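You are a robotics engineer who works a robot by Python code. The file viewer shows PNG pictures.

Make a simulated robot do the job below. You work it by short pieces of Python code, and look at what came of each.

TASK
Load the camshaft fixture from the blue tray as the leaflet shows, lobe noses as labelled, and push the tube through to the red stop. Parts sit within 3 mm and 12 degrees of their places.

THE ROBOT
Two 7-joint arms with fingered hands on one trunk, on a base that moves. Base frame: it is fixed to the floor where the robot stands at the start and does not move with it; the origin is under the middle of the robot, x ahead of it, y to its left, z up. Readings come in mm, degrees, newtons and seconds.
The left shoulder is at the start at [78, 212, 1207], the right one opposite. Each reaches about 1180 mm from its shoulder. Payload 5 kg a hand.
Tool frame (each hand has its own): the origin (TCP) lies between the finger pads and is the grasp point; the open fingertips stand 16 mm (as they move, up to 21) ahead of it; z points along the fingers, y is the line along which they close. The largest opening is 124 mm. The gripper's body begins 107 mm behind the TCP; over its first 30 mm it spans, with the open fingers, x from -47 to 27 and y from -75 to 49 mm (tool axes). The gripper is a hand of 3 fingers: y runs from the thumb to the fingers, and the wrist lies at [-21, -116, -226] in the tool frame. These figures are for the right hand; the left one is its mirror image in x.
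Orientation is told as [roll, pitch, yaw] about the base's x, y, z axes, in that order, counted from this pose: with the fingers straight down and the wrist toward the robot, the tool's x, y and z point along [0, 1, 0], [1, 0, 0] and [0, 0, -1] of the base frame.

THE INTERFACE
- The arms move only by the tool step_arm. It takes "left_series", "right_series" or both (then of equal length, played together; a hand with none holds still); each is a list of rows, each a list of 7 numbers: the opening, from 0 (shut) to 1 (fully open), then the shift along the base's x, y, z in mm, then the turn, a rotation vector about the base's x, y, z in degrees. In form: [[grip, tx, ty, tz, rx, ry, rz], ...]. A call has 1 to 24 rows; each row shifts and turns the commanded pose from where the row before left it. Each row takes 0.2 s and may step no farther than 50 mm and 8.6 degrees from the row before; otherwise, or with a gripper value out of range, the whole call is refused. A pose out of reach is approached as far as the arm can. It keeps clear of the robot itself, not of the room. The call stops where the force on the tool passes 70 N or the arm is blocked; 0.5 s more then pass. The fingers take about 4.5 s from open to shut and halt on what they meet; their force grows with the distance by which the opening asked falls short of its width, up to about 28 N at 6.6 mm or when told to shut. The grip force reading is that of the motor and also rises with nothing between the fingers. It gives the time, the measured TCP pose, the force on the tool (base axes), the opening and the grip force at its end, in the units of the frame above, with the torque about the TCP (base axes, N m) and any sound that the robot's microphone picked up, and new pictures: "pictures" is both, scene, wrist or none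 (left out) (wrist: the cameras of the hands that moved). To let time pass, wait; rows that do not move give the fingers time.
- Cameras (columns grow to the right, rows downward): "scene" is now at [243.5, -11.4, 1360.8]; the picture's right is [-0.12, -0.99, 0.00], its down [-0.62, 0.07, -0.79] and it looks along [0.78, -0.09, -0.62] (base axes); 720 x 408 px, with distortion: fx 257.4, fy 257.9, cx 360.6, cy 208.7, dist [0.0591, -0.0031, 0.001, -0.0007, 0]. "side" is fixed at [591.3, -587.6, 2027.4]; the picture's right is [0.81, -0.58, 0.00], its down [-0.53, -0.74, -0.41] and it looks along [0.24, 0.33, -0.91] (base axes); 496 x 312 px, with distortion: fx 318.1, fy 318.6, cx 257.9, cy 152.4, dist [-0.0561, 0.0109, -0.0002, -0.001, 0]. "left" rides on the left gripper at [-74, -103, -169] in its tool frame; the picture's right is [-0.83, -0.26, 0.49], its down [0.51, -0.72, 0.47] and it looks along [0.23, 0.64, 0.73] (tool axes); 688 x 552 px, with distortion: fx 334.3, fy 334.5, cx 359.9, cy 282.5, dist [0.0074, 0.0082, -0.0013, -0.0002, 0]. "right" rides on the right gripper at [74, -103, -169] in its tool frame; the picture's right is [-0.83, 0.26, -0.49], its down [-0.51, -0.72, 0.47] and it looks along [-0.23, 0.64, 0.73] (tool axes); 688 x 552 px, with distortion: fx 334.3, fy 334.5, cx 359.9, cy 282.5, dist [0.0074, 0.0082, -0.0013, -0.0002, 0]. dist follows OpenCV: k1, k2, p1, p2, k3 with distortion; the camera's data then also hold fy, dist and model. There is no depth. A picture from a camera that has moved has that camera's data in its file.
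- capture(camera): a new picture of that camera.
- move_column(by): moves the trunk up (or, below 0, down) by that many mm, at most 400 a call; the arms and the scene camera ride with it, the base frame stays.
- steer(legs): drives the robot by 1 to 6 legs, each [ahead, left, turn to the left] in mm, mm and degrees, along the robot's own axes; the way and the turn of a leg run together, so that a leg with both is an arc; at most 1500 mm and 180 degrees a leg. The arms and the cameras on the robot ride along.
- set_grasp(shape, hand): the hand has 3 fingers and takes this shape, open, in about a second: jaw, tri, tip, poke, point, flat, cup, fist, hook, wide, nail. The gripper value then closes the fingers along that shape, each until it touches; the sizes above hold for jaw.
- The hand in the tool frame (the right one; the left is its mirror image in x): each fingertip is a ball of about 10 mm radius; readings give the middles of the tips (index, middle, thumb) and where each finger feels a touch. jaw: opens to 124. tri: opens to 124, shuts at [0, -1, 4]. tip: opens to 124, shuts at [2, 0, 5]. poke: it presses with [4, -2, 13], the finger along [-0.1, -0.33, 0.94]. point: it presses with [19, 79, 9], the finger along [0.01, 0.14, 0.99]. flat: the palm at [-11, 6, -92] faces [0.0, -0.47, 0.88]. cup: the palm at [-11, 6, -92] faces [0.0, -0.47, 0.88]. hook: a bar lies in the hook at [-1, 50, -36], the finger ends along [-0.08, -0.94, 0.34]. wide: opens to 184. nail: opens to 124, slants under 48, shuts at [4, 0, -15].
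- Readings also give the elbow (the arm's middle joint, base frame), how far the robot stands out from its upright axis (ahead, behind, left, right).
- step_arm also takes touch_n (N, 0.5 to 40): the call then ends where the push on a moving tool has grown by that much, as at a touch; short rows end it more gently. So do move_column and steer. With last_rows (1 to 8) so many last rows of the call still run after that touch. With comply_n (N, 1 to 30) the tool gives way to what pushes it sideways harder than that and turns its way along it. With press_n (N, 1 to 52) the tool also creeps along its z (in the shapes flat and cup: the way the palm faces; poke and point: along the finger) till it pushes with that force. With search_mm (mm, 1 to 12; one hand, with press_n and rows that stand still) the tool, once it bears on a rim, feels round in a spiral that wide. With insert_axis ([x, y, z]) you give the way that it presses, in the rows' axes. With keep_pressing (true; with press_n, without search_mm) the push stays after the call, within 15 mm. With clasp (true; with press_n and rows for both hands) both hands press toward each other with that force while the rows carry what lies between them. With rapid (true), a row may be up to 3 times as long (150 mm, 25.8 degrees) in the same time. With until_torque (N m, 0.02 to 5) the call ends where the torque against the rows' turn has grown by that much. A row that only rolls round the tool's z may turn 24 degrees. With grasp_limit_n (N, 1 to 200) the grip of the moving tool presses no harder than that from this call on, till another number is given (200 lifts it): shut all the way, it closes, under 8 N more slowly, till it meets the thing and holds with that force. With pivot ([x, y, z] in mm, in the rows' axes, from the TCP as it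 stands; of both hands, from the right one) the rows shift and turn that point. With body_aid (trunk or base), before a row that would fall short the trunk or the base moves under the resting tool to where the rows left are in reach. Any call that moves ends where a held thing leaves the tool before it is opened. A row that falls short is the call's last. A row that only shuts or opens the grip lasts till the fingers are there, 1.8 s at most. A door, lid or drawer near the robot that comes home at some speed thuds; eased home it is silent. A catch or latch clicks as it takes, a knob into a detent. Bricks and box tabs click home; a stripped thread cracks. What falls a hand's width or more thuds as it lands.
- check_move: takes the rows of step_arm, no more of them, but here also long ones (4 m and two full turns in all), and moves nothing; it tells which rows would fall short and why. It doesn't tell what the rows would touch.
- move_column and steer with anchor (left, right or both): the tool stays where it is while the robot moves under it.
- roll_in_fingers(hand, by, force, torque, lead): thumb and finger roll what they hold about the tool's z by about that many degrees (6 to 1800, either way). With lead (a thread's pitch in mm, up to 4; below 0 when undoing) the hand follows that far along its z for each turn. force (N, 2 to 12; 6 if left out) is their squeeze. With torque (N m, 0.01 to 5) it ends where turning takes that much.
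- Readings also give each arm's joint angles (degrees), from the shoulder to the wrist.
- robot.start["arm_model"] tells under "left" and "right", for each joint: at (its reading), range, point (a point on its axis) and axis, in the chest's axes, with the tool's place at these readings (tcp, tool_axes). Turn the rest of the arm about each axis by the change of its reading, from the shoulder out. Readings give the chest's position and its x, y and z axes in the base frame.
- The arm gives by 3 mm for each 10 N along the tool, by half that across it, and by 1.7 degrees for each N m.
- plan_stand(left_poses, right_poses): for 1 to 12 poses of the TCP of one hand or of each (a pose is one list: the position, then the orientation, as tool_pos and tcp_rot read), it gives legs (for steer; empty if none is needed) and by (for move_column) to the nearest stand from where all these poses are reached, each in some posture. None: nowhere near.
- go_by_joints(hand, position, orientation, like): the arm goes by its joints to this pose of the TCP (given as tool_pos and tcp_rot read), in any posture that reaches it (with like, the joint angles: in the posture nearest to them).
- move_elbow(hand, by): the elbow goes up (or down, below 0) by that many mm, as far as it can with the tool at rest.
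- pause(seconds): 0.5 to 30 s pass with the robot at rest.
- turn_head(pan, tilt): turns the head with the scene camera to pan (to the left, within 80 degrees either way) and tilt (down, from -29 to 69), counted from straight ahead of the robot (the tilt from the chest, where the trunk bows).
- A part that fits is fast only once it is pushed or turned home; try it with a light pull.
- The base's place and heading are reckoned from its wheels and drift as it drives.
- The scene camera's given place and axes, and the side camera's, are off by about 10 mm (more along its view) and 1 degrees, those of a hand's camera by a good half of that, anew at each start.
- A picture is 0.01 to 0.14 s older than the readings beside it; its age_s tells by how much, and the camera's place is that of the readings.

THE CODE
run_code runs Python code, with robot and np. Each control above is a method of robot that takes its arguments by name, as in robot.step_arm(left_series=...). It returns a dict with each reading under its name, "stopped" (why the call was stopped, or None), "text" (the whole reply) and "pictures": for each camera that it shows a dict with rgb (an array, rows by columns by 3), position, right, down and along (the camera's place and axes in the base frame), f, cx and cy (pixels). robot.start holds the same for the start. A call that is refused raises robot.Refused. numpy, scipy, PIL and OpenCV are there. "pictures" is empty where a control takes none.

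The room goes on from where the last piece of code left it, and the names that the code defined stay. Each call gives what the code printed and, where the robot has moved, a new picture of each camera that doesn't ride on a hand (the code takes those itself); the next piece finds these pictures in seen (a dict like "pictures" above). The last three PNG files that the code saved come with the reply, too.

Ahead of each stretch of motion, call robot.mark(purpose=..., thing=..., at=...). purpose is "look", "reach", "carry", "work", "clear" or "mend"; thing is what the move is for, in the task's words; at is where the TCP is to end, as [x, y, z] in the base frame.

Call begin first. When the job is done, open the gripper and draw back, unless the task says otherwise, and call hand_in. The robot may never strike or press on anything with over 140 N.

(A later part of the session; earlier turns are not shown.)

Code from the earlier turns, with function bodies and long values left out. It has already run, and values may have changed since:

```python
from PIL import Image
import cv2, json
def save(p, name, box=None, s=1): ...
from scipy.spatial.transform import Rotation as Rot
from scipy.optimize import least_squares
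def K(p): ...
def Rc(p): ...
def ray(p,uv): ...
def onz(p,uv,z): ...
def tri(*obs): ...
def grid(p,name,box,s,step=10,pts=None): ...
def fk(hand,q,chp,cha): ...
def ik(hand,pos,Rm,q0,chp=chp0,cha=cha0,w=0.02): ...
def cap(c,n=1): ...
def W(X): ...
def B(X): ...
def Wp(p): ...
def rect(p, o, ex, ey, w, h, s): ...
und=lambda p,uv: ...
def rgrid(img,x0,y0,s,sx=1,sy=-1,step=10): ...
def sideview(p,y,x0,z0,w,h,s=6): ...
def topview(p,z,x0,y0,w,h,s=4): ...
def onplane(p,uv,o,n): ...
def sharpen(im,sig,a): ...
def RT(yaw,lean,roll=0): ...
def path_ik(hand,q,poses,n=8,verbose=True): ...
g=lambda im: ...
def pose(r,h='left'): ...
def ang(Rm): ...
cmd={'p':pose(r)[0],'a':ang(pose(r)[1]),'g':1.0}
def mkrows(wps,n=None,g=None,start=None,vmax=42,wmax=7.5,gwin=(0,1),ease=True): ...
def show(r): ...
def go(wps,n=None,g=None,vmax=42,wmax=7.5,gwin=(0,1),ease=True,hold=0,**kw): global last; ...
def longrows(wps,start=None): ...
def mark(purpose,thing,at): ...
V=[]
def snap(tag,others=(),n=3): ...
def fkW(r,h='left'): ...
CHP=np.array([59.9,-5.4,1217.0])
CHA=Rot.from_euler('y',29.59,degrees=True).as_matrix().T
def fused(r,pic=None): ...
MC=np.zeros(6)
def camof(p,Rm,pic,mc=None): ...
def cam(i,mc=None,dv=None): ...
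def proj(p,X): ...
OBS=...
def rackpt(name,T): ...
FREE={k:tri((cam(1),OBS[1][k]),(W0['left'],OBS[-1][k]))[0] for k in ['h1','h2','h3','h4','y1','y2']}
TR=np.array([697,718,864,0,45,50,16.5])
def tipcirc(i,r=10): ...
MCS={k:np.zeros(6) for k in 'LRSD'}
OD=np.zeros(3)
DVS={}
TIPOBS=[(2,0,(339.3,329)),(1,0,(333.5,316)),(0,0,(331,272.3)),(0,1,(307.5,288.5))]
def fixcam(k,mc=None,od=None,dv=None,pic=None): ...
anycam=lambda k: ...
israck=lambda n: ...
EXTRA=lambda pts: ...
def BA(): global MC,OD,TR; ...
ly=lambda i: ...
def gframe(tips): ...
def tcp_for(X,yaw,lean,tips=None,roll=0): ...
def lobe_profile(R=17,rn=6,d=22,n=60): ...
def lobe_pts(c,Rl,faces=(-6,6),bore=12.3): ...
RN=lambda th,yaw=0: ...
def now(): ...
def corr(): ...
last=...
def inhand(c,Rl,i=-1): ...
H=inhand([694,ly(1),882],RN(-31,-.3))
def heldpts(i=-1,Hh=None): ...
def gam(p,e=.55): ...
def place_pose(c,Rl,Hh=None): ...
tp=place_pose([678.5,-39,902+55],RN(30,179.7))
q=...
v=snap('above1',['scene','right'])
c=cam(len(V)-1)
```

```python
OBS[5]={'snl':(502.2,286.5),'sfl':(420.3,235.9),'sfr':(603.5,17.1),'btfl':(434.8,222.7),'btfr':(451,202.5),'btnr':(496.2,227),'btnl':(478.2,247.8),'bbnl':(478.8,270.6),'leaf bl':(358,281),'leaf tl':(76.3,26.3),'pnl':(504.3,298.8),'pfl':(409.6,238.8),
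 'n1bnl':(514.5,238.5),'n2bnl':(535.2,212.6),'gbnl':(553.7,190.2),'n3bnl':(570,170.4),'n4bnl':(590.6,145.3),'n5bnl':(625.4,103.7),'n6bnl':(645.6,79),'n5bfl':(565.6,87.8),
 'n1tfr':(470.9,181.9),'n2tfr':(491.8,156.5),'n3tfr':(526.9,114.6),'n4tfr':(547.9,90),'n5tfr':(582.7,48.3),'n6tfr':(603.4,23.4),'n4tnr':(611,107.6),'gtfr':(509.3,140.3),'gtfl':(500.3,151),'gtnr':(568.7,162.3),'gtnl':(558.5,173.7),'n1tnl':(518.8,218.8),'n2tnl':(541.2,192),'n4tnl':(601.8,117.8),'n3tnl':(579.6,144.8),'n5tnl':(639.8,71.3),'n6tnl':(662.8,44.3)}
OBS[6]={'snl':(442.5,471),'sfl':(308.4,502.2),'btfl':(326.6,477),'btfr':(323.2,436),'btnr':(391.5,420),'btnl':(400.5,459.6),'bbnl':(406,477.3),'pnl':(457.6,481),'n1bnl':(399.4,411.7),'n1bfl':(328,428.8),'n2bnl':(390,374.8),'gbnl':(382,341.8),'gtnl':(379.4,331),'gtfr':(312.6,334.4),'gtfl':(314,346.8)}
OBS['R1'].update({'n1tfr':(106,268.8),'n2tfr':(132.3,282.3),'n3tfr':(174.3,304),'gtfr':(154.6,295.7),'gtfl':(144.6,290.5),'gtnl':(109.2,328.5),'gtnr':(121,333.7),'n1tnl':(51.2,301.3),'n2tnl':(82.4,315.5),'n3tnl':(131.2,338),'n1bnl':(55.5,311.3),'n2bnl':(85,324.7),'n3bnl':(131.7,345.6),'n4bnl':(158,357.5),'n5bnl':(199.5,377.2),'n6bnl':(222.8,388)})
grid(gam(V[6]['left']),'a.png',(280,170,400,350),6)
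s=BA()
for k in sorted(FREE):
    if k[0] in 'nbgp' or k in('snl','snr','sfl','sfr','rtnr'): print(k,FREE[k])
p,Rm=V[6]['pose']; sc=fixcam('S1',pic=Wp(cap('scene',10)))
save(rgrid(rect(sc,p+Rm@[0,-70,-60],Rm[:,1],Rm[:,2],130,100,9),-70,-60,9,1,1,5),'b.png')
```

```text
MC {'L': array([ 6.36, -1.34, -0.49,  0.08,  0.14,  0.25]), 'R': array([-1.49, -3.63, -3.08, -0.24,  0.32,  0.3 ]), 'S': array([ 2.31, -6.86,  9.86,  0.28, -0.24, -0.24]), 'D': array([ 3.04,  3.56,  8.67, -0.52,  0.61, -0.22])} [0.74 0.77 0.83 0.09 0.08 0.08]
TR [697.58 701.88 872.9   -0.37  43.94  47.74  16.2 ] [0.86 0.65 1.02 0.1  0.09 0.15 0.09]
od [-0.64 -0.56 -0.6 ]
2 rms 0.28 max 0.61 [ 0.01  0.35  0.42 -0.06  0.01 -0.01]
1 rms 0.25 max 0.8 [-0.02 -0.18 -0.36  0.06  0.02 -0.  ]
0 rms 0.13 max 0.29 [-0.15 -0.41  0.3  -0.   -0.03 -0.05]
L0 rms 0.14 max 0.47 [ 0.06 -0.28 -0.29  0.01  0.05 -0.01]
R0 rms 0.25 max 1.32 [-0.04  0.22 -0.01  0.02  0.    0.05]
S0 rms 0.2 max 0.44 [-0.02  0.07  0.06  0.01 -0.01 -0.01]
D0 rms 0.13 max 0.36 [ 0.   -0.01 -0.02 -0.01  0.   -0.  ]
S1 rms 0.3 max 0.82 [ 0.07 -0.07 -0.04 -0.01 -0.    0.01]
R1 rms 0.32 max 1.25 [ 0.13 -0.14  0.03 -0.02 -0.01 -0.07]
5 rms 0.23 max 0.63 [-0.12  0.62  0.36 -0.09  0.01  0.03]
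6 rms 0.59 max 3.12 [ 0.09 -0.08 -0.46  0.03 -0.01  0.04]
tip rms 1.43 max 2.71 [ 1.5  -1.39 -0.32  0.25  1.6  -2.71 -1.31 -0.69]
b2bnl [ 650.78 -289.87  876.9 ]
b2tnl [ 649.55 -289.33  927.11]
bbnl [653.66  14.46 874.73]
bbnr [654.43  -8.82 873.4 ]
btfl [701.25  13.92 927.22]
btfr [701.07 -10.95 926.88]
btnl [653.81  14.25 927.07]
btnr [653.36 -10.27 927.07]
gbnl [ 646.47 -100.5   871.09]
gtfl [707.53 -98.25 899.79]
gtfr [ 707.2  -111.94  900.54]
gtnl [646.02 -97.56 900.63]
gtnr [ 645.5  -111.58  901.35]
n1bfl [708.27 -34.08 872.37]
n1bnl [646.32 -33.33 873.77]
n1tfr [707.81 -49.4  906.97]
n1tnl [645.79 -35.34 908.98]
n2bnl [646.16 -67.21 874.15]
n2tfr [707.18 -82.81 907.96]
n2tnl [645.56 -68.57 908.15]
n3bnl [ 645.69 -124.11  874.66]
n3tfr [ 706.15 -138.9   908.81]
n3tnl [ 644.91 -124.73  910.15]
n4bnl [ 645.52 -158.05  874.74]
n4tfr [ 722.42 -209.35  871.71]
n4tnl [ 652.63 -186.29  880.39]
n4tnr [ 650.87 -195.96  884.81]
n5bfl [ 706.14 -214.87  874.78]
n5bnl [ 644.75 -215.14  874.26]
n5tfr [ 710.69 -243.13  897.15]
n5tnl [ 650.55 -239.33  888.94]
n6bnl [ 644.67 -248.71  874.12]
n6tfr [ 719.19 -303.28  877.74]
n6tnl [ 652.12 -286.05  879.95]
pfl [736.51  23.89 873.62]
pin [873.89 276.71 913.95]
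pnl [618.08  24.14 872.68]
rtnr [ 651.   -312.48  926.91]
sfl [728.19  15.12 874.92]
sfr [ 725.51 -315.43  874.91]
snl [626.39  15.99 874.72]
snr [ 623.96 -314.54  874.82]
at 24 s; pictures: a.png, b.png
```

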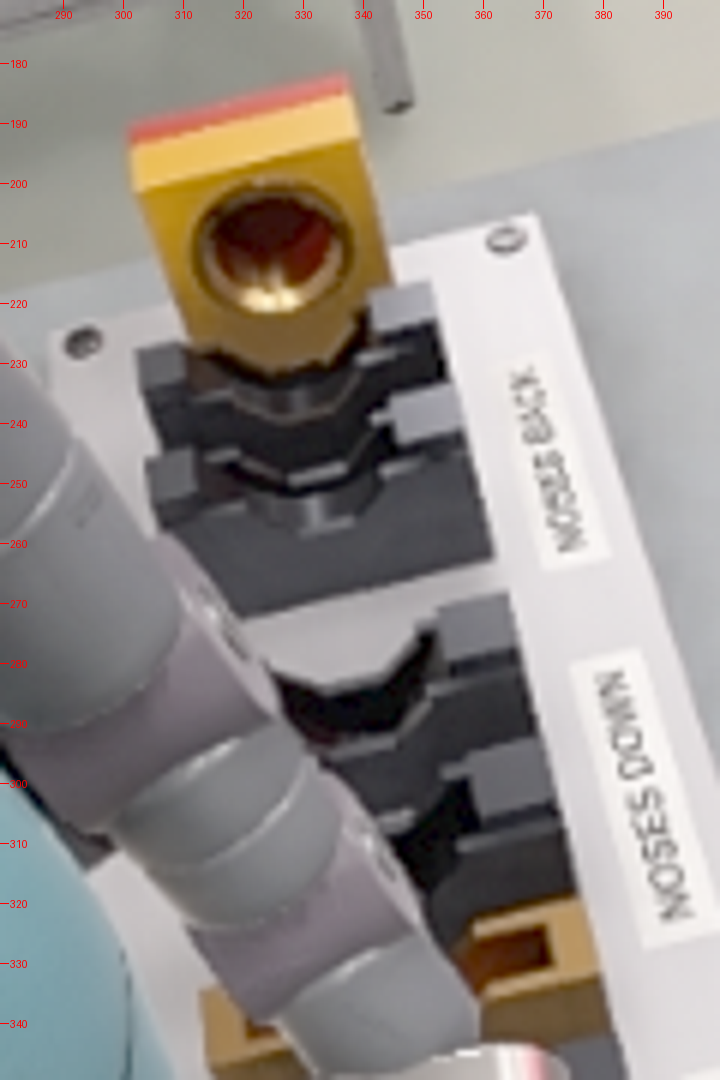

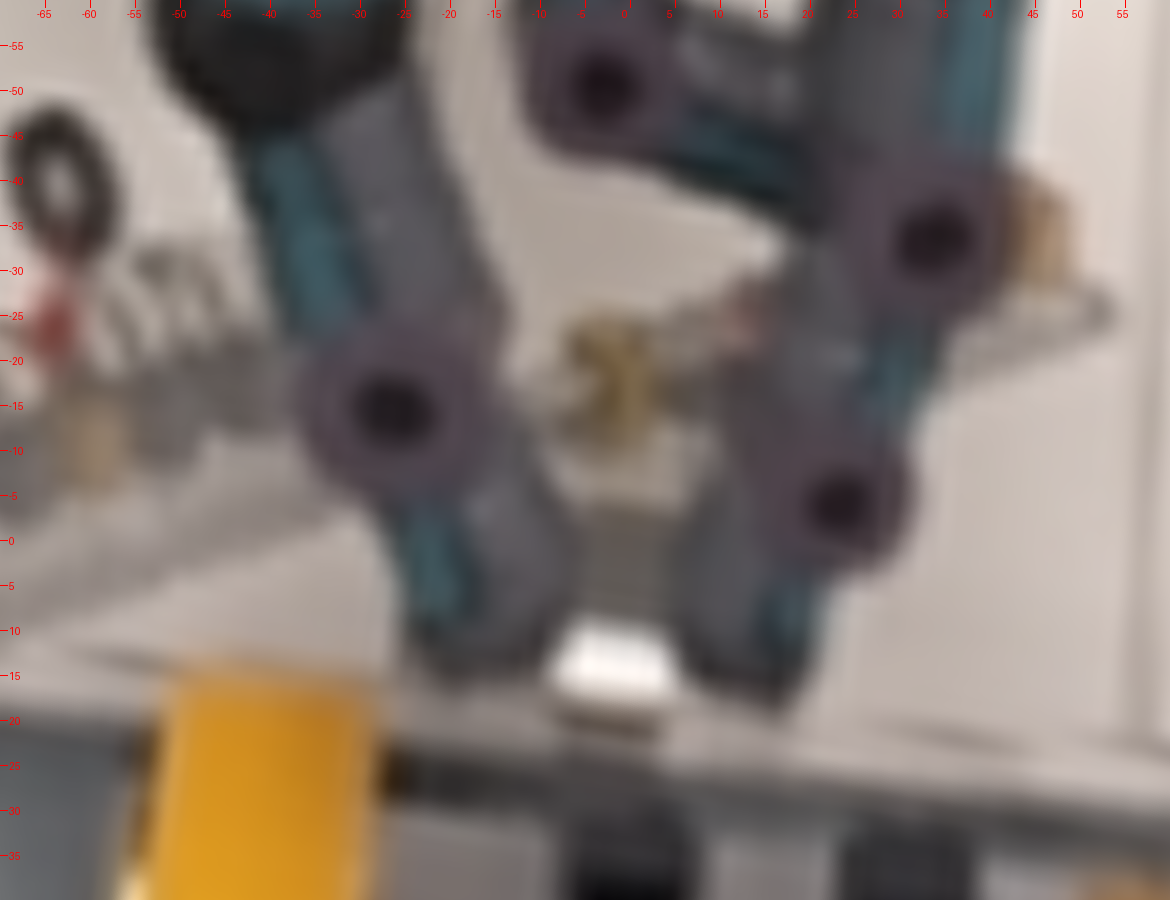

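```python
OBS[6].update({'sfr':(293.2,226.5),'snr':(363.8,209.3),'b2tnl':(339.5,192.3),'rtnr':(337,181.3),'n5bnl':(362,262.3),'n6tnr':(351.2,216),'n6tfr':(302,227.7),'n4tnr':(364,267.7),'n4tnl':(366,277.3),'n5tnl':(357.3,240),'n3tnl':(372,302.5)})
OBS[6].pop('gbnl',None)
# x0,y0,z0,yaw, pair pitch, cyl pitch, half length, inner hw, outer hw, top h, gear y, gear hw, gear h
FX=np.array([677,-42.6,873.5,-.4,34,90,31,6.7,9.7,35,62,7.3,27])
def FP(loc,F=None):
    F=FX if F is None else F; return F[:3]+Rot.from_euler('z',F[3],degrees=True).apply(loc)
def nesty(i,F=None):
    F=FX if F is None else F; return -F[10] if i=='g' else -((i-1)//2*F[5]+(i-1)%2*F[4])
isfix=lambda n: (n[0]=='n' and n[1].isdigit()) or n[:2] in('gt','gb')
def fixpt(n,F):
    t,a,b=n[-3:]
    if n[0]=='g': y=nesty('g',F);hw=F[11];h=F[12]
    else: y=nesty(int(n[1]),F);hw=F[7] if t=='t' else F[8];h=F[9]
    c_,s_=np.cos(np.radians(F[3])),np.sin(np.radians(F[3])); x=F[6]*(1 if a=='f' else -1); y=y+hw*(1 if b=='l' else -1)
    return F[:3]+[c_*x-s_*y,s_*x+c_*y,h if t=='t' else 0]
for k in list(FREE):
    if isfix(k): del FREE[k]
def BA():
    global MC,TR,OD,FX
    for k,o in OBS.items():
        for n in o:
            if not israck(n) and not isfix(n) and n not in FREE:
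                ob=[(anycam(j),OBS[j][n]) for j in OBS if n in OBS[j]]
                FREE[n]=tri(*ob)[0] if len(ob)>1 else onz(*ob[0],880)
    vs=list(OBS); fr=list(FREE); nv=len(vs)
    x0=np.r_[np.concatenate([MCS[k] for k in 'LRSD']),TR,OD,FX,np.concatenate([DVS.get(k,np.zeros(6)) for k in vs]),np.concatenate([FREE[k] for k in fr])]
    def un(x): return dict(zip('LRSD',x[:24].reshape(4,6))),x[24:31],x[31:34],x[34:47],x[47:47+6*nv].reshape(-1,6),dict(zip(fr,x[47+6*nv:].reshape(-1,3)))
    def f(x,ret=False):
        m,T,od,F,dv,pts=un(x)
        res=[m['L']/[3.5,3.5,6,.45,.45,.45],m['R']/[3.5,3.5,6,.45,.45,.45],m['S']/[7,7,12,.8,.8,.8],m['D']/[7,7,12,.8,.8,.8],od/[8,8,.5],(dv/[.45,.45,.45,.07,.07,.07]).ravel(),EXTRA(pts),np.array([pts[k][2]-F[2] for k in('pnl','pfl','bbnl','bbnr','b2bnl')])/.3]; det={}
        for j,(k,o) in enumerate(OBS.items()):
            c=fixcam(k,m[k[0]],od,dv[j]) if isinstance(k,str) else cam(k,m['L'],dv[j])
            e=proj(c,[rackpt(n,T) if israck(n) else fixpt(n,F) if isfix(n) else pts[n] for n in o])-np.array(list(o.values())); res.append(e.ravel()/.35); det[k]=e
        c=camof(np.zeros(3),np.eye(3),V[0]['left'],m['L'])
        e=np.array([proj(c,V[i]['r']['left_fingertips'][j])[0]-uv for i,j,uv in TIPOBS]); res.append(e.ravel()/3); det['tip']=e
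        return det if ret else np.concatenate(res)
    s=least_squares(f,x0,loss='soft_l1',f_scale=2,max_nfev=15); sd=np.sqrt(np.diag(np.linalg.pinv(s.jac.T@s.jac)))
    m,TR,OD,FX,dv,pts=un(s.x); MCS.update(m); MC=m['L']; FREE.update(pts)
    for j,k in enumerate(vs):
        DVS[k]=dv[j]
        if not isinstance(k,str): V[k]['dv']=dv[j]
    print('MC',MCS,sd[:6]);print('TR',TR,sd[24:31]);print('FX',FX,sd[34:47])
    for k,e in f(s.x,True).items(): print(k,'rms',np.sqrt((e**2).mean()).round(2),'max',np.abs(e).max().round(2),DVS.get(k,e.ravel()))
    return s
s=BA()
def seg(a,b,step=2):
    a,b=np.array(a,float),np.array(b,float); return np.linspace(a,b,max(2,int(np.linalg.norm(a-b)/step)+1))
def nestpts(i):
    y=nesty(i);Lh=FX[6]; out=[]
    if i=='g':
        for s_ in (1,-1): out+=[seg([-Lh,y+s_*FX[11],FX[12]],[Lh,y+s_*FX[11],FX[12]]),seg([-24,y+s_*4.5,FX[12]],[24,y+s_*4.5,FX[12]]),seg([s_*Lh,y-FX[11],FX[12]],[s_*Lh,y+FX[11],FX[12]])]
    else:
        for s_ in (1,-1):
            for e in (1,-1): out+=[seg([e*Lh,y+s_*FX[7],FX[9]],[e*21,y+s_*FX[7],FX[9]])]
            out+=[seg([s_*Lh,y-FX[7],FX[9]],[s_*Lh,y+FX[7],FX[9]]),seg([-Lh,y+s_*FX[8],0],[Lh,y+s_*FX[8],0],4)]
    return FP(np.vstack(out))
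ims=[sideview(gam(cam(k)),FP([0,nesty(i)+o,0])[1],640,925,75,60,6) for k,i,o in [(5,1,FX[7]),(5,2,-FX[7]),(5,2,FX[8]),(5,4,-FX[7]),(5,5,-FX[7]),(5,'g',FX[11])]]
save(np.vstack([np.hstack(ims[:3]),np.hstack(ims[3:])]),'a.png')
ims=[sideview(cam(5),FREE['btnl'][1],640,935,75,65,6),sideview(cam(6),FREE['b2tnl'][1],640,935,75,65,6),sideview(fixcam('R1'),FREE['btnr'][1],640,935,75,65,6)]
save(np.hstack(ims),'b.png')
for k in ['btnl','btnr','btfl','btfr','b2tnl','rtnr']: print(k,FREE[k])
```

```text
MC {'L': array([ 6.55, -1.31, -0.94,  0.15,  0.1 ,  0.27]), 'R': array([-0.75, -3.28, -3.28, -0.2 ,  0.29,  0.32]), 'S': array([ 2.47, -6.73,  9.62,  0.32, -0.24, -0.21]), 'D': array([ 3.21,  3.77,  8.1 , -0.51,  0.61, -0.21])} [0.72 0.75 0.78 0.07 0.07 0.07]
TR [698.08 701.88 873.16  -0.41  43.95  47.75  16.2 ] [0.82 0.65 1.01 0.1  0.09 0.14 0.09]
FX [676.89 -42.28 874.36  -0.43  33.73  90.83  30.66   6.64   8.51  33.69  62.69   7.02  26.57] [0.68 0.66 1.23 0.1  0.16 0.24 0.09 0.1  0.21 0.28 0.27 0.12 0.33]
2 rms 0.29 max 0.6 [ 0.08  0.36  0.54 -0.06  0.01  0.  ]
1 rms 0.24 max 0.74 [-0.02 -0.15 -0.33  0.05  0.01  0.02]
0 rms 0.13 max 0.29 [-0.24 -0.45  0.29 -0.01 -0.02 -0.06]
L0 rms 0.15 max 0.46 [ 0.04 -0.28 -0.33  0.01  0.06  0.  ]
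R0 rms 0.25 max 1.33 [-0.03  0.24 -0.02  0.01  0.    0.04]
S0 rms 0.2 max 0.46 [-0.02  0.05  0.05  0.01 -0.01 -0.01]
D0 rms 0.13 max 0.35 [ 0.   -0.02 -0.02 -0.01  0.   -0.  ]
S1 rms 0.29 max 0.63 [ 0.05 -0.06 -0.04 -0.02  0.    0.01]
R1 rms 0.47 max 1.83 [ 0.12 -0.18  0.05 -0.01 -0.01 -0.05]
5 rms 0.29 max 0.86 [-0.06  0.69  0.1  -0.06 -0.01  0.01]
6 rms 0.23 max 0.57 [ 0.06 -0.1  -0.26 -0.01 -0.    0.05]
tip rms 1.28 max 2.26 [ 1.49 -1.06 -0.31  0.6   1.62 -2.26 -1.23 -0.27]
btnl [653.75  14.12 927.14]
btnr [653.3  -10.41 927.32]
btfl [701.21  13.81 927.48]
btfr [700.97 -11.05 927.41]
b2tnl [ 650.44 -289.56  926.94]
rtnr [ 650.71 -312.8   927.79]
at 24 s; pictures: a.png, b.png
```

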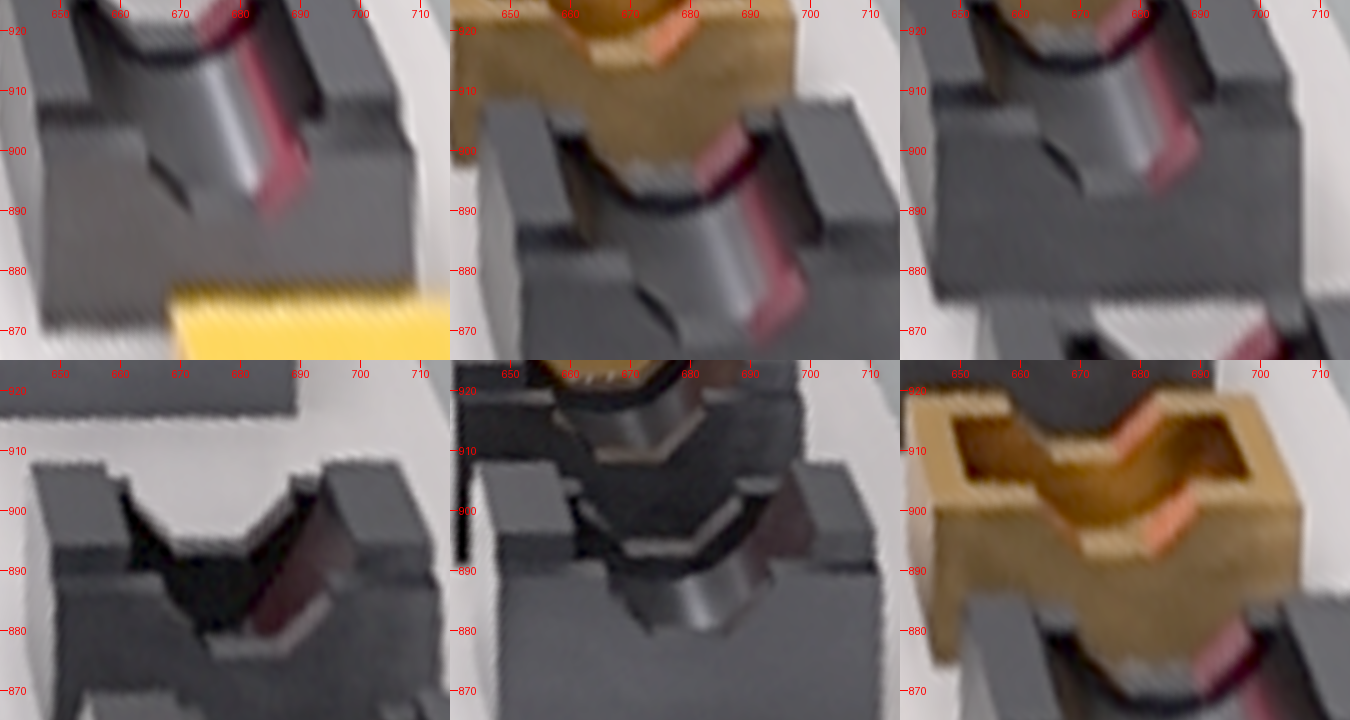

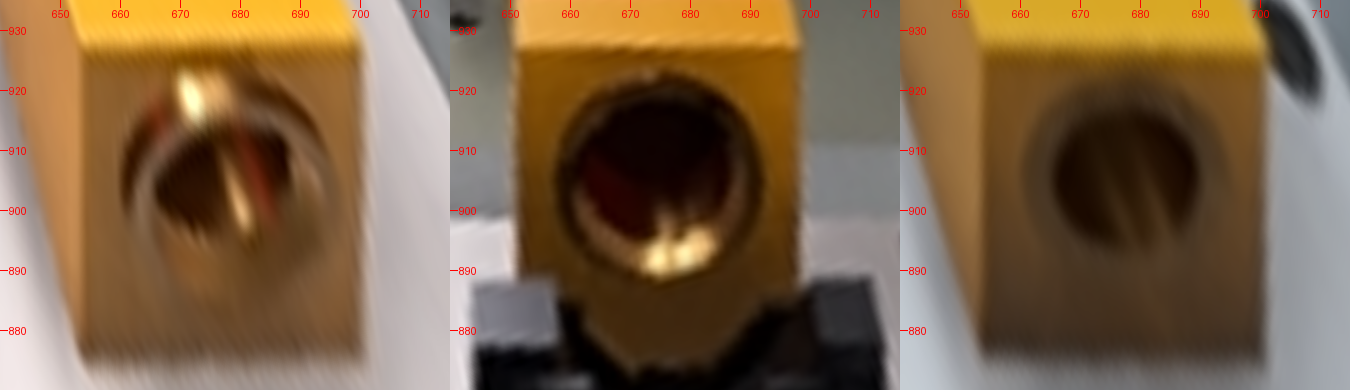

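```python
AXH=905.7-FX[2]
def over3(i=-1,Hh=None,pts3=None,name='a.png',n=8):
    i=i%len(V); X=heldpts(i,Hh) if pts3 is None else pts3; ims=[]
    if V[i]['r'] is last and not V[i].get('hq'):
        for k in('left','scene','right'): V[i][k]=Wp(cap(k,n))
        V[i]['hq']=1
    for c,hw in [(cam(i),45),(fixcam('R1',pic=V[i]['right']),25),(fixcam('S1',pic=V[i]['scene']),15)]:
        uv=proj(c,X); m=((uv.min(0)+uv.max(0))/2).round().astype(int); box=(m[0]-hw,m[1]-hw,m[0]+hw,m[1]+hw); col=[]
        for pp in (uv,None):
            grid(gam(c,.7),'/tmp/t.bmp',box,450/(2*hw),pts=pp); col.append(np.array(Image.open('/tmp/t.bmp')))
        ims.append(np.vstack(col))
    save(np.hstack(ims),name)
over3()
```

```text
at 24 s; pictures: a.png
```

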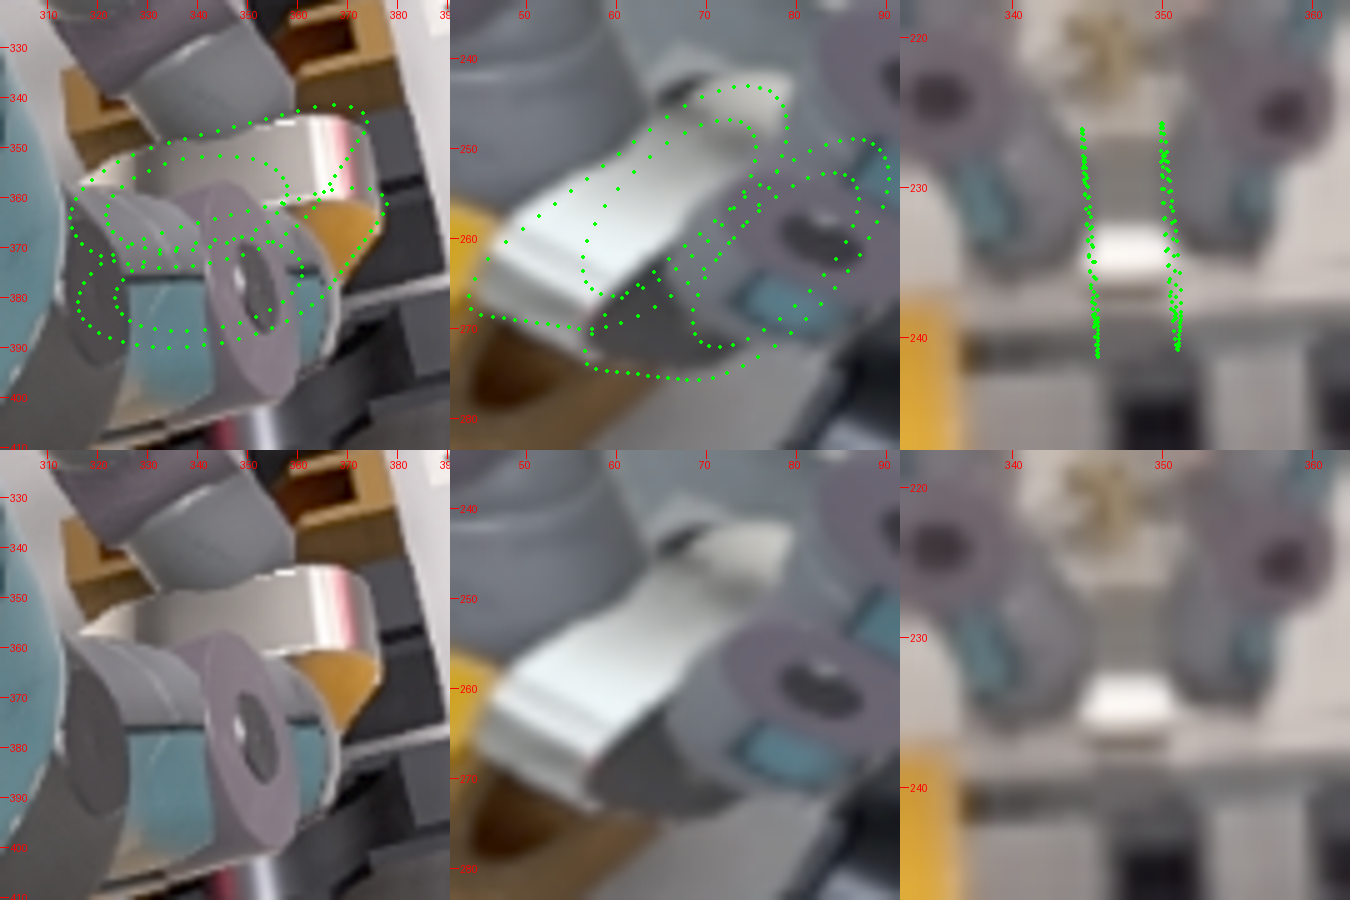

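```python
from scipy.ndimage import map_coordinates
LP=dict(R=17,rn=5.6,d=22)
def edge_model(kind='lobe'):
    if kind=='lobe': pr=lobe_profile(n=150,**LP); hw=5.9
    else:
        t=np.linspace(0,2*np.pi,100,endpoint=False); pr=GR*np.c_[np.cos(t),np.sin(t)]; hw=4
    tg=np.roll(pr,-1,0)-np.roll(pr,1,0); tg/=np.linalg.norm(tg,axis=1)[:,None]; nr=np.c_[tg[:,1],-tg[:,0]]
    t=np.linspace(0,2*np.pi,50,endpoint=False); b=12.2*np.c_[np.cos(t),np.sin(t)]; bt=np.c_[-np.sin(t),np.cos(t)]
    to3=lambda a,y:np.c_[a[:,0],np.full(len(a),y),a[:,1]]
    X=[];T=[];N=[];Sg=[]
    for s_ in(-1,1):
        X+=[to3(pr,s_*hw),to3(b,s_*hw)];T+=[to3(tg,0),to3(bt,0)];N+=[to3(nr,0),to3(0*b,0)];Sg+=[s_]*(len(pr)+len(b))
    return np.vstack(X),np.vstack(T),np.vstack(N),np.array(Sg)
def handballs(r):
    ti,_,tt=np.array(r['left_fingertips']); out=[]
    def ad(a,b,rad): out.extend([np.r_[x,rad] for x in seg(a,b,3)])
    ad(tt,tt+[0,-10.5,-22],10); ad(tt+[-9,-10.5,-22],tt+[9,-10.5,-22],11); ad(tt+[0,-10.5,-22],tt+[0,-23,-58],12.5); ad(tt+[0,-23,-62],tt+[0,-23,-100],20)
    ad(ti,ti+[0,12,-15],9); ad(ti+[-8,12,-15],ti+[8,12,-15],9); ad(ti+[0,12,-15],ti+[-1,22,-44],10); ad(ti+[-10,22,-44],ti+[8,22,-44],11); ad(ti+[-1,22,-44],ti+[-3,24,-100],12)
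    return np.array(out)
def vpose(i):
    cam(i); p,Rm=V[i]['pose']; dv=V[i].get('dv',np.zeros(6)); return p+dv[:3],Rot.from_rotvec(dv[3:],degrees=True).as_matrix()@Rm
def unocc(c,X,i):
    p,Rm=vpose(i); Bl=handballs(V[i]['r']); C=Bl[:,:3]@Rm.T+p
    d=c['position']-X; d/=np.linalg.norm(d,axis=1)[:,None]; w=C[None]-X[:,None]; t=(w*d[:,None]).sum(2)
    return ~((t>0)&(np.linalg.norm(w-t[...,None]*d[:,None],axis=2)<Bl[:,3]+.7)).any(1)
def findedge(c,uv,n2,rng_):
    im=(c['rgb']/255.)**.7*255; ts=np.arange(-rng_-.5,rng_+.51,.25); Pp=uv[:,None]+ts[None,:,None]*n2[:,None]
    I=np.stack([map_coordinates(im[...,k],[Pp[...,1],Pp[...,0]],order=3,mode='nearest') for k in range(3)],-1)
    G=np.linalg.norm(I[:,4:]-I[:,:-4],axis=2); t2=ts[2:-2]; j=(G*np.exp(-(t2/rng_)**2/1.5)).argmax(1); ar=np.arange(len(j))
    for it in range(3):
        jm,jp=np.clip(j-1,0,len(t2)-1),np.clip(j+1,0,len(t2)-1); j=np.where(G[ar,jm]>G[ar,j],jm,np.where(G[ar,jp]>G[ar,j],jp,j))
    ok=(j>0)&(j<len(t2)-1)&(G[ar,j]>10); j=np.clip(j,1,len(t2)-2); a,b,e=G[ar,j-1],G[ar,j],G[ar,j+1]
    return t2[j]+.25*np.clip(.5*(a-e)/(a-2*b+e-1e-9),-1,1),ok*np.clip(b/40,0,1)
def fitobj(c0,R0_,cams,i,pivot,sig=(1.5,1.5,1.5,2,2,2),kind='lobe',verbose=True):
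    """cams: list of (camera, search px, offset sigma)"""
    Xm,Tm,Nm,Sg=edge_model(kind); x=np.zeros(6+2*len(cams))
    def ps(x):
        dR=Rot.from_rotvec(x[3:6],degrees=True).as_matrix(); return pivot+dR@(c0-pivot)+x[:3],dR@R0_
    for it in range(5):
        c1,R1_=ps(x); dat=[]
        for c,rg,so in cams:
            X=Xm@R1_.T+c1; d=c['position']-X; d/=np.linalg.norm(d,axis=1)[:,None]
            vis=((Sg*(d@R1_[:,1])>.08)|(((Nm@R1_.T)*d).sum(1)>.1))&unocc(c,X,i)
            uv=proj(c,X[vis]); t2=proj(c,X[vis]+.1*Tm[vis]@R1_.T)-uv; ln=np.linalg.norm(t2,axis=1); n2=np.c_[-t2[:,1],t2[:,0]]/ln[:,None]
            off,w=findedge(c,uv,n2,rg if it<2 else max(1.25,rg/2)); dat.append((vis,uv+off[:,None]*n2,n2,np.sqrt(w*np.clip(ln*10/2,0,1))))
        def f(x):
            c1,R1_=ps(x); res=[x[:6]/sig]
            for j,((c,rg,so),(vis,tgt,n2,w)) in enumerate(zip(cams,dat)):
                o=x[6+2*j:8+2*j]; e=((proj(c,Xm[vis]@R1_.T+c1)+o-tgt)*n2).sum(1)/.5
                res+=[w*np.sign(e)*np.sqrt(2*np.log1p(e*e/2)+1e-12),o/so]
            return np.concatenate(res)
        s=least_squares(f,x); x=s.x
    if verbose: print('fit d',x,'sd',np.sqrt(np.diag(np.linalg.inv(s.jac.T@s.jac)))[:6],'n',[int((d[3]>0).sum()) for d in dat],'cost',round(s.cost,1))
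    return ps(x)
def fitheld(i=-1,Hh=None,use=('left','right','scene'),kind='lobe',sig=(1.5,1.5,1.5,1.5,2.5,1.5)):
    i=i%len(V); Hh=Hh or H; p,Rm=vpose(i); cams=[(cam(i),3,.01)]
    if 'right' in use: cams.append((fixcam('R1',pic=V[i]['right']),2,.5))
    if 'scene' in use: cams.append((fixcam('S1',pic=V[i]['scene']),1.5,.4))
    c1,R1_=fitobj(p+Rm@Hh[0],Rm@Hh[1],cams,i,p+Rm@[-1.3,-1.2,4.7],sig,kind)
    print('centre',c1,'axis',R1_[:,1].round(3).tolist(),'nose',np.degrees(np.arctan2(R1_[2,0],R1_[0,0])).round(1))
    return Rm.T@(c1-p),Rm.T@R1_
H1=fitheld(use=('left',)); H2=fitheld(); print(H,H2)
for Hh in (H,H1,H2): print([(np.array(t)-Hh[0])@Hh[1] for t in last['left_touch'] if t])
over3(Hh=H2)
```

```text
fit d [-0.19  1.42  1.83  2.59 -0.45 -3.96  0.   -0.  ] sd [0.17 0.71 1.2  0.98 1.32 0.78] n [79] cost 31.8
centre [677.47 -37.36 960.72] axis [-0.071, -0.996, -0.044] nose 150.3
fit d [-0.3   0.8   0.68  1.66 -1.65 -2.96  0.    0.    0.47 -0.2   0.17 -0.01] sd [0.18 0.25 0.42 0.62 0.72 0.43] n [79, 113, 116] cost 48.8
centre [677.67 -38.11 959.73] axis [-0.054, -0.998, -0.028] nose 151.6
(array([10.18, -0.23, 15.92]), array([[-0.99, -0.08,  0.15],
       [-0.07,  1.  ,  0.07],
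       [-0.16,  0.06, -0.99]])) (array([10.  , -1.06, 15.05]), array([[-0.99, -0.11,  0.12],
       [-0.1 ,  0.99,  0.12],
       [-0.13,  0.1 , -0.99]]))
[array([13.43,  4.72,  9.31]), array([12.42, -6.09,  9.16])]
[array([12.11,  6.19,  8.33]), array([11.5 , -4.61,  7.37])]
[array([12.65,  5.52,  9.18]), array([11.97, -5.29,  8.46])]
at 24 s; pictures: a.png
```

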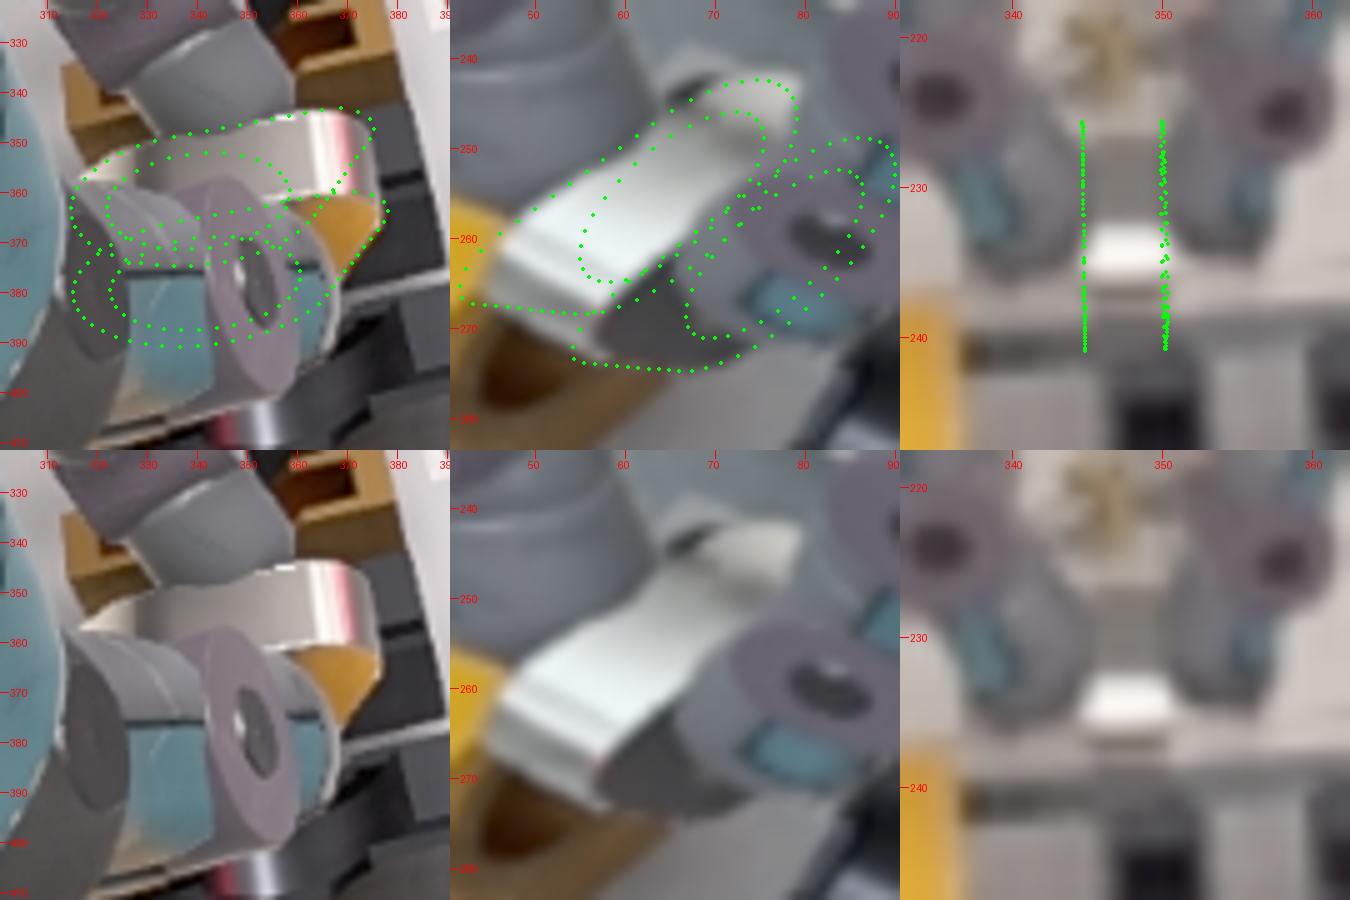

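```python
for rn,d in [(5.6,22),(6,21),(6,20),(7,19),(7,20),(7,18),(8,18),(8,17),(5,21)]:
    LP.update(rn=rn,d=d); print(rn,d,np.degrees(np.arcsin((17-rn)/d)).round(1)); Hh=fitheld()
LP.update(rn=7,d=19)
for i in range(1,7):
    c0=rackpt(f'{i}Lf',TR)/2+rackpt(f'{i}Rn',TR)/2; 
    cams=[(cam(1),2,.2)]+([(cam(2),2,.2)] if i<4 else [])
    c1,R1_=fitobj(c0+[-3.5,0,10],RN(-31,TR[3]),cams,1,c0,(2,.3,1,.5,3,.5),verbose=False); print(i,c1,c1-c0,np.degrees(np.arctan2(R1_[2,0],R1_[0,0])).round(1))
```

```text
5.6 22 31.2
fit d [-0.3   0.8   0.68  1.66 -1.65 -2.96  0.    0.    0.47 -0.2   0.17 -0.01] sd [0.18 0.25 0.42 0.62 0.72 0.43] n [79, 113, 116] cost 48.8
centre [677.67 -38.11 959.73] axis [-0.054, -0.998, -0.028] nose 151.6
6 21 31.6
fit d [-0.49  0.83  0.6   1.72 -0.65 -2.57  0.    0.    0.49 -0.29  0.15 -0.01] sd [0.17 0.25 0.42 0.56 0.74 0.45] n [78, 113, 118] cost 42.1
centre [677.23 -38.01 959.54] axis [-0.047, -0.998, -0.029] nose 150.6
6 20 33.4
fit d [-1.09  0.85  0.81  1.39  0.13 -1.84  0.    0.    0.34 -0.32  0.09 -0.01] sd [0.17 0.25 0.42 0.52 0.73 0.46] n [83, 109, 119] cost 40.9
centre [676.45 -37.98 959.65] axis [-0.035, -0.999, -0.023] nose 149.8
7 19 31.8
fit d [-0.95  0.79  0.74  1.33 -0.36 -2.28  0.    0.    0.46 -0.39  0.1  -0.01] sd [0.17 0.24 0.41 0.51 0.77 0.45] n [80, 109, 117] cost 36.9
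centre [676.7  -38.12 959.64] axis [-0.042, -0.999, -0.022] nose 150.3
7 20 30.0
fit d [-0.34  0.78  0.6   1.36 -1.61 -2.74  0.    0.    0.62 -0.34  0.15 -0.01] sd [0.17 0.24 0.41 0.57 0.76 0.42] n [76, 116, 111] cost 38.4
centre [677.62 -38.18 959.65] axis [-0.05, -0.998, -0.023] nose 151.5
7 18 33.7
fit d [-1.77  0.69  1.2   1.02 -0.81 -2.66  0.    0.    0.35 -0.39  0.09 -0.01] sd [0.18 0.24 0.41 0.5  0.79 0.46] n [78, 104, 114] cost 33.0
centre [675.99 -38.34 960.16] axis [-0.049, -0.999, -0.017] nose 150.7
8 18 30.0
fit d [-0.75  0.7   0.62  1.07 -0.92 -2.59  0.    0.    0.49 -0.46  0.1  -0.01] sd [0.18 0.24 0.41 0.52 0.83 0.44] n [74, 109, 106] cost 30.4
centre [677.04 -38.3  959.59] axis [-0.048, -0.999, -0.018] nose 150.8
8 17 32.0
fit d [-1.39  0.72  0.82  0.73  0.03 -1.93  0.   -0.    0.23 -0.45  0.04 -0.01] sd [0.19 0.25 0.41 0.5  0.83 0.47] n [79, 102, 109] cost 31.4
centre [676.17 -38.29 959.68] axis [-0.036, -0.999, -0.011] nose 149.9
5 21 34.8
fit d [-1.22  0.83  0.93  1.35  0.37 -1.8   0.    0.    0.4  -0.39  0.08 -0.02] sd [0.18 0.25 0.42 0.53 0.72 0.47] n [85, 112, 124] cost 52.7
centre [676.26 -38.01 959.74] axis [-0.034, -0.999, -0.022] nose 149.6
1 [694.35 701.97 882.93] [-3.73  0.09  9.77] -32.1
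2 [693.25 658.24 883.09] [-4.52  0.3   9.93] -30.5
3 [693.37 614.01 882.46] [-4.08  0.02  9.3 ] -31.1
4 [693.8  569.75 882.79] [-3.33 -0.29  9.63] -30.9
5 [692.39 526.16 882.76] [-4.42  0.07  9.6 ] -30.1
6 [691.87 482.03 882.24] [-4.63 -0.11  9.08] -27.2
at 24 s; pictures: none, as the robot has not moved
```

```python
LP.update(rn=8,d=18)
_lp=lobe_profile
def lobe_pts(c,Rl,faces=(-6,6),bore=12.2):
    pr=lobe_profile(**LP); t=np.linspace(0,2*np.pi,32,endpoint=False); pr=np.vstack([pr,bore*np.c_[np.cos(t),np.sin(t)]])
    return np.vstack([np.c_[pr[:,0],np.full(len(pr),y),pr[:,1]] for y in faces])@Rl.T+c
H=fitheld()
def seat(i,h=0): return FP([0,nesty(i),AXH+h])
def refine(i=-1,ref=6):
    """correct the pose of view i by matching flat patches of the fixture with the reference view"""
    i=i%len(V); V[i]['dv']=np.zeros(6); c=cam(i); cr=cam(ref); obs=[]
    pats=[FP([-45,y,0]) for y in (5,-17,-39,-88,-108,-128,-180,-215)]+[FREE[k] for k in('snl','sfl','snr','btnl','btfl','btnr','b2tnl')]
    for X in pats:
        uv=proj(c,X)[0]
        if not(15<uv[0]<673 and 15<uv[1]<537) or not unocc(c,X+np.array([[0,0,0],[6,6,0],[6,-6,0],[-6,6,0],[-6,-6,0]]),i).all(): continue
        hw=9 if X[2]<880 else 5
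        a=rect(cr,X+[hw,hw,0],[0,-1,0],[-1,0,0],2*hw,2*hw,5); b=rect(c,X+[hw+4,hw+4,0],[0,-1,0],[-1,0,0],2*hw+8,2*hw+8,5)
        m=cv2.matchTemplate(b,a,cv2.TM_CCOEFF_NORMED); y,x=np.unravel_index(m.argmax(),m.shape)
        if m.max()>.8 and 0<x<40 and 0<y<40: obs.append((X,proj(c,X+[-(y-20)/5,-(x-20)/5,0])[0]))
    if len(obs)<3: print('few patches',len(obs)); return
    XX=np.array([o[0] for o in obs]);UU=np.array([o[1] for o in obs])
    s=least_squares(lambda d:np.r_[d/[.5,.5,.5,.07,.07,.07],((proj(cam(i,dv=d),XX)-UU)/.3).ravel()],np.zeros(6),loss='soft_l1')
    V[i]['dv']=s.x; print('refine',len(obs),s.x,'rms px',(np.sqrt((s.fun[6:]**2).mean())*.3).round(2))
def corr():
    p,Rm=vpose(len(V)-1) if V[-1]['r'] is last else fused(last)
    return cmd['p']-p, cmd['a']-ang(Rm)
def goc(tp,**kw):
    dp,da=corr(); return go([(tp[0]+dp,tp[1]+da)],**kw)
RF=RN(30.5,180+FX[3])
goc(place_pose(seat(1,13),RF),vmax=16)
v=snap('mouth1',['scene','right'],8); refine(); H=fitheld(); print('seat',seat(1),RF[:,1].round(3).tolist())
over3(pts3=np.vstack([heldpts(),nestpts(1)]))
```

```text
fit d [-0.75  0.7   0.62  1.07 -0.92 -2.59  0.    0.    0.49 -0.46  0.1  -0.01] sd [0.18 0.24 0.41 0.52 0.83 0.44] n [74, 109, 106] cost 30.4
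centre [677.04 -38.3  959.59] axis [-0.048, -0.999, -0.018] nose 150.8
t 24.9 stop None | p [672.67 -44.25 934.6 ] a [-82.1   22.43  -5.25] | cmd [675.06 -42.88 934.71] [-82.11  22.15  -5.28] | F [-0.33  1.26 -0.5 ] T [0.03 0.01 0.03] open 3.4 gf 12.3
   tips [[-2.8, 11.0, 6.2], [12.3, -3.1, -71.2], [0.2, -14.9, 3.0]] q [108.9, 33.3, -83.7, 90.1, 119.1, -65.1, -27.7] elbow [ 488.  439. 1136.] chest z 1217.4
    left_touch : [[-1.3, 3.8, 5.2], None, [-0.9, -7.0, 4.7]]
    left joints allow a turn about the tool's z of : [130.0, -220.0]
view 7 mouth1
refine 15 [ 0.31  1.29  1.24  0.03  0.01 -0.04] rms px 0.85
fit d [ 0.12  0.02  0.09 -0.38  0.36 -0.55  0.    0.    0.42 -0.13 -0.03  0.01] sd [0.18 0.28 0.46 0.58 0.89 0.48] n [77, 118, 134] cost 32.6
centre [676.41 -42.78 918.61] axis [-0.022, -1.0, 0.005] nose 148.9
seat [676.89 -42.28 905.7 ] [-0.008, -1.0, 0.0]
at 25 s; pictures: scene, side, a.png
```

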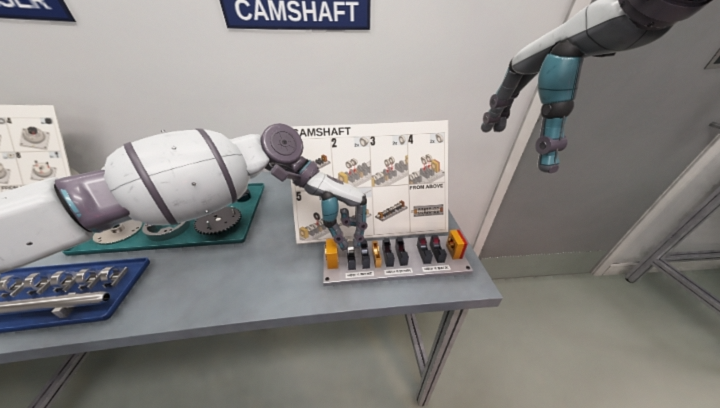

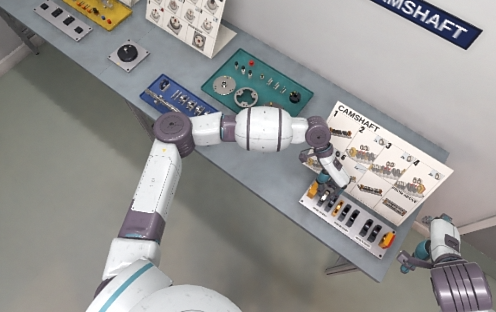

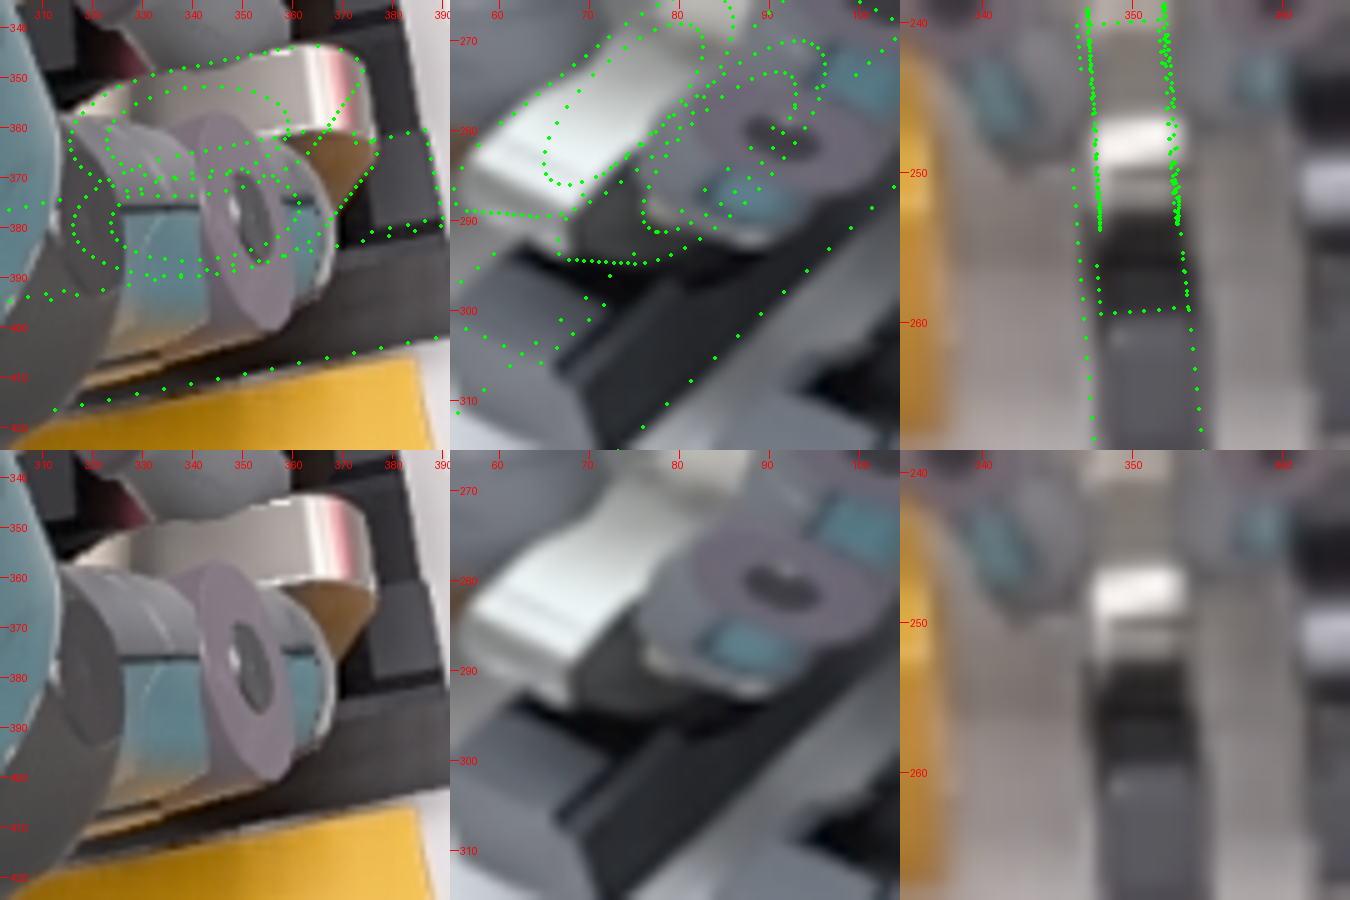

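```python
FN=['hs','ghwi','by0','by1','bhw','bh','cy0','cy1','px','py0','py1']
FE=np.array([29.5,4.5,56.3,31.6,23.8,53,-247.3,-270.5,59.2,66.2,-281]); FX[8]=9.1
def fixgeom(F,E):
    Lh,hwi,hwo,ht,ghw,gh=F[6],F[7],F[8],F[9],F[11],F[12]; hs,ghwi,by0,by1,bhw,bh,cy0,cy1,px,py0,py1=E
    ed=[];bx=[]
    def box(x0,x1,y0,y1,z1): bx.append([min(x0,x1),min(y0,y1),0,max(x0,x1),max(y0,y1),z1])
    for y0,y1 in[(by0,by1),(cy0,cy1)]:
        box(-bhw,bhw,y0,y1,bh)
        for z in(0,bh):
            for y in(y0,y1): ed.append(([-bhw,y,z],[bhw,y,z],14))
            for x in(-bhw,bhw): ed.append(([x,y0,z],[x,y1,z],8))
        for x in(-bhw,bhw):
            for y in(y0,y1): ed.append(([x,y,0],[x,y,bh],10))
    for x in(-px,px): ed.append(([x,py0,0],[x,py1,0],40))
    for y in(py0,py1): ed.append(([-px,y,0],[px,y,0],14))
    for i in[1,2,3,4,5,6,'g']:
        y=nesty(i,F); g_=i=='g'; wo=ghw if g_ else hwo; wi=ghwi if g_ else hwi; h2=gh if g_ else hs; h1=gh if g_ else ht
        box(-Lh,Lh,y-wo,y+wo,19)
        for e in(1,-1):
            box(e*Lh,e*(24 if g_ else 17.5),y-wi,y+wi,h1); box(e*Lh,e*11,y-wo,y+wo,h2)
            ed.append(([e*Lh,y-wi,h1],[e*Lh,y+wi,h1],5)); ed.append(([e*Lh,y-wo,0],[e*Lh,y+wo,0],6)); ed.append(([-Lh,y+e*wo,0],[Lh,y+e*wo,0],16))
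            for s_ in(1,-1):
                ed.append(([e*Lh,y+s_*wo,0],[e*Lh,y+s_*wo,h2],8)); ed.append(([e*Lh,y+s_*wo,h2],[e*14,y+s_*wo,h2],6))
                ed.append(([e*(23 if g_ else Lh),y+s_*wi,h1],[e*(14 if g_ else 21.5),y+s_*wi,h1],4))
    A=np.array([e[0] for e in ed],float);Bq=np.array([e[1] for e in ed],float);n=np.array([e[2] for e in ed])
    idx=np.repeat(np.arange(len(n)),n); t=np.concatenate([(np.arange(k)+1)/(k+1) for k in n])
    T=(Bq-A)[idx]; return A[idx]+T*t[:,None],T/np.linalg.norm(T,axis=1)[:,None],np.array(bx)
PLACED=[]
from matplotlib.path import Path as _P
```

```text
Traceback (most recent call last):
  File "code34", line 30, in <module>
    from matplotlib.path import Path as _P
ModuleNotFoundError: No module named 'matplotlib'
at 25 s; pictures: none, as the robot has not moved
```

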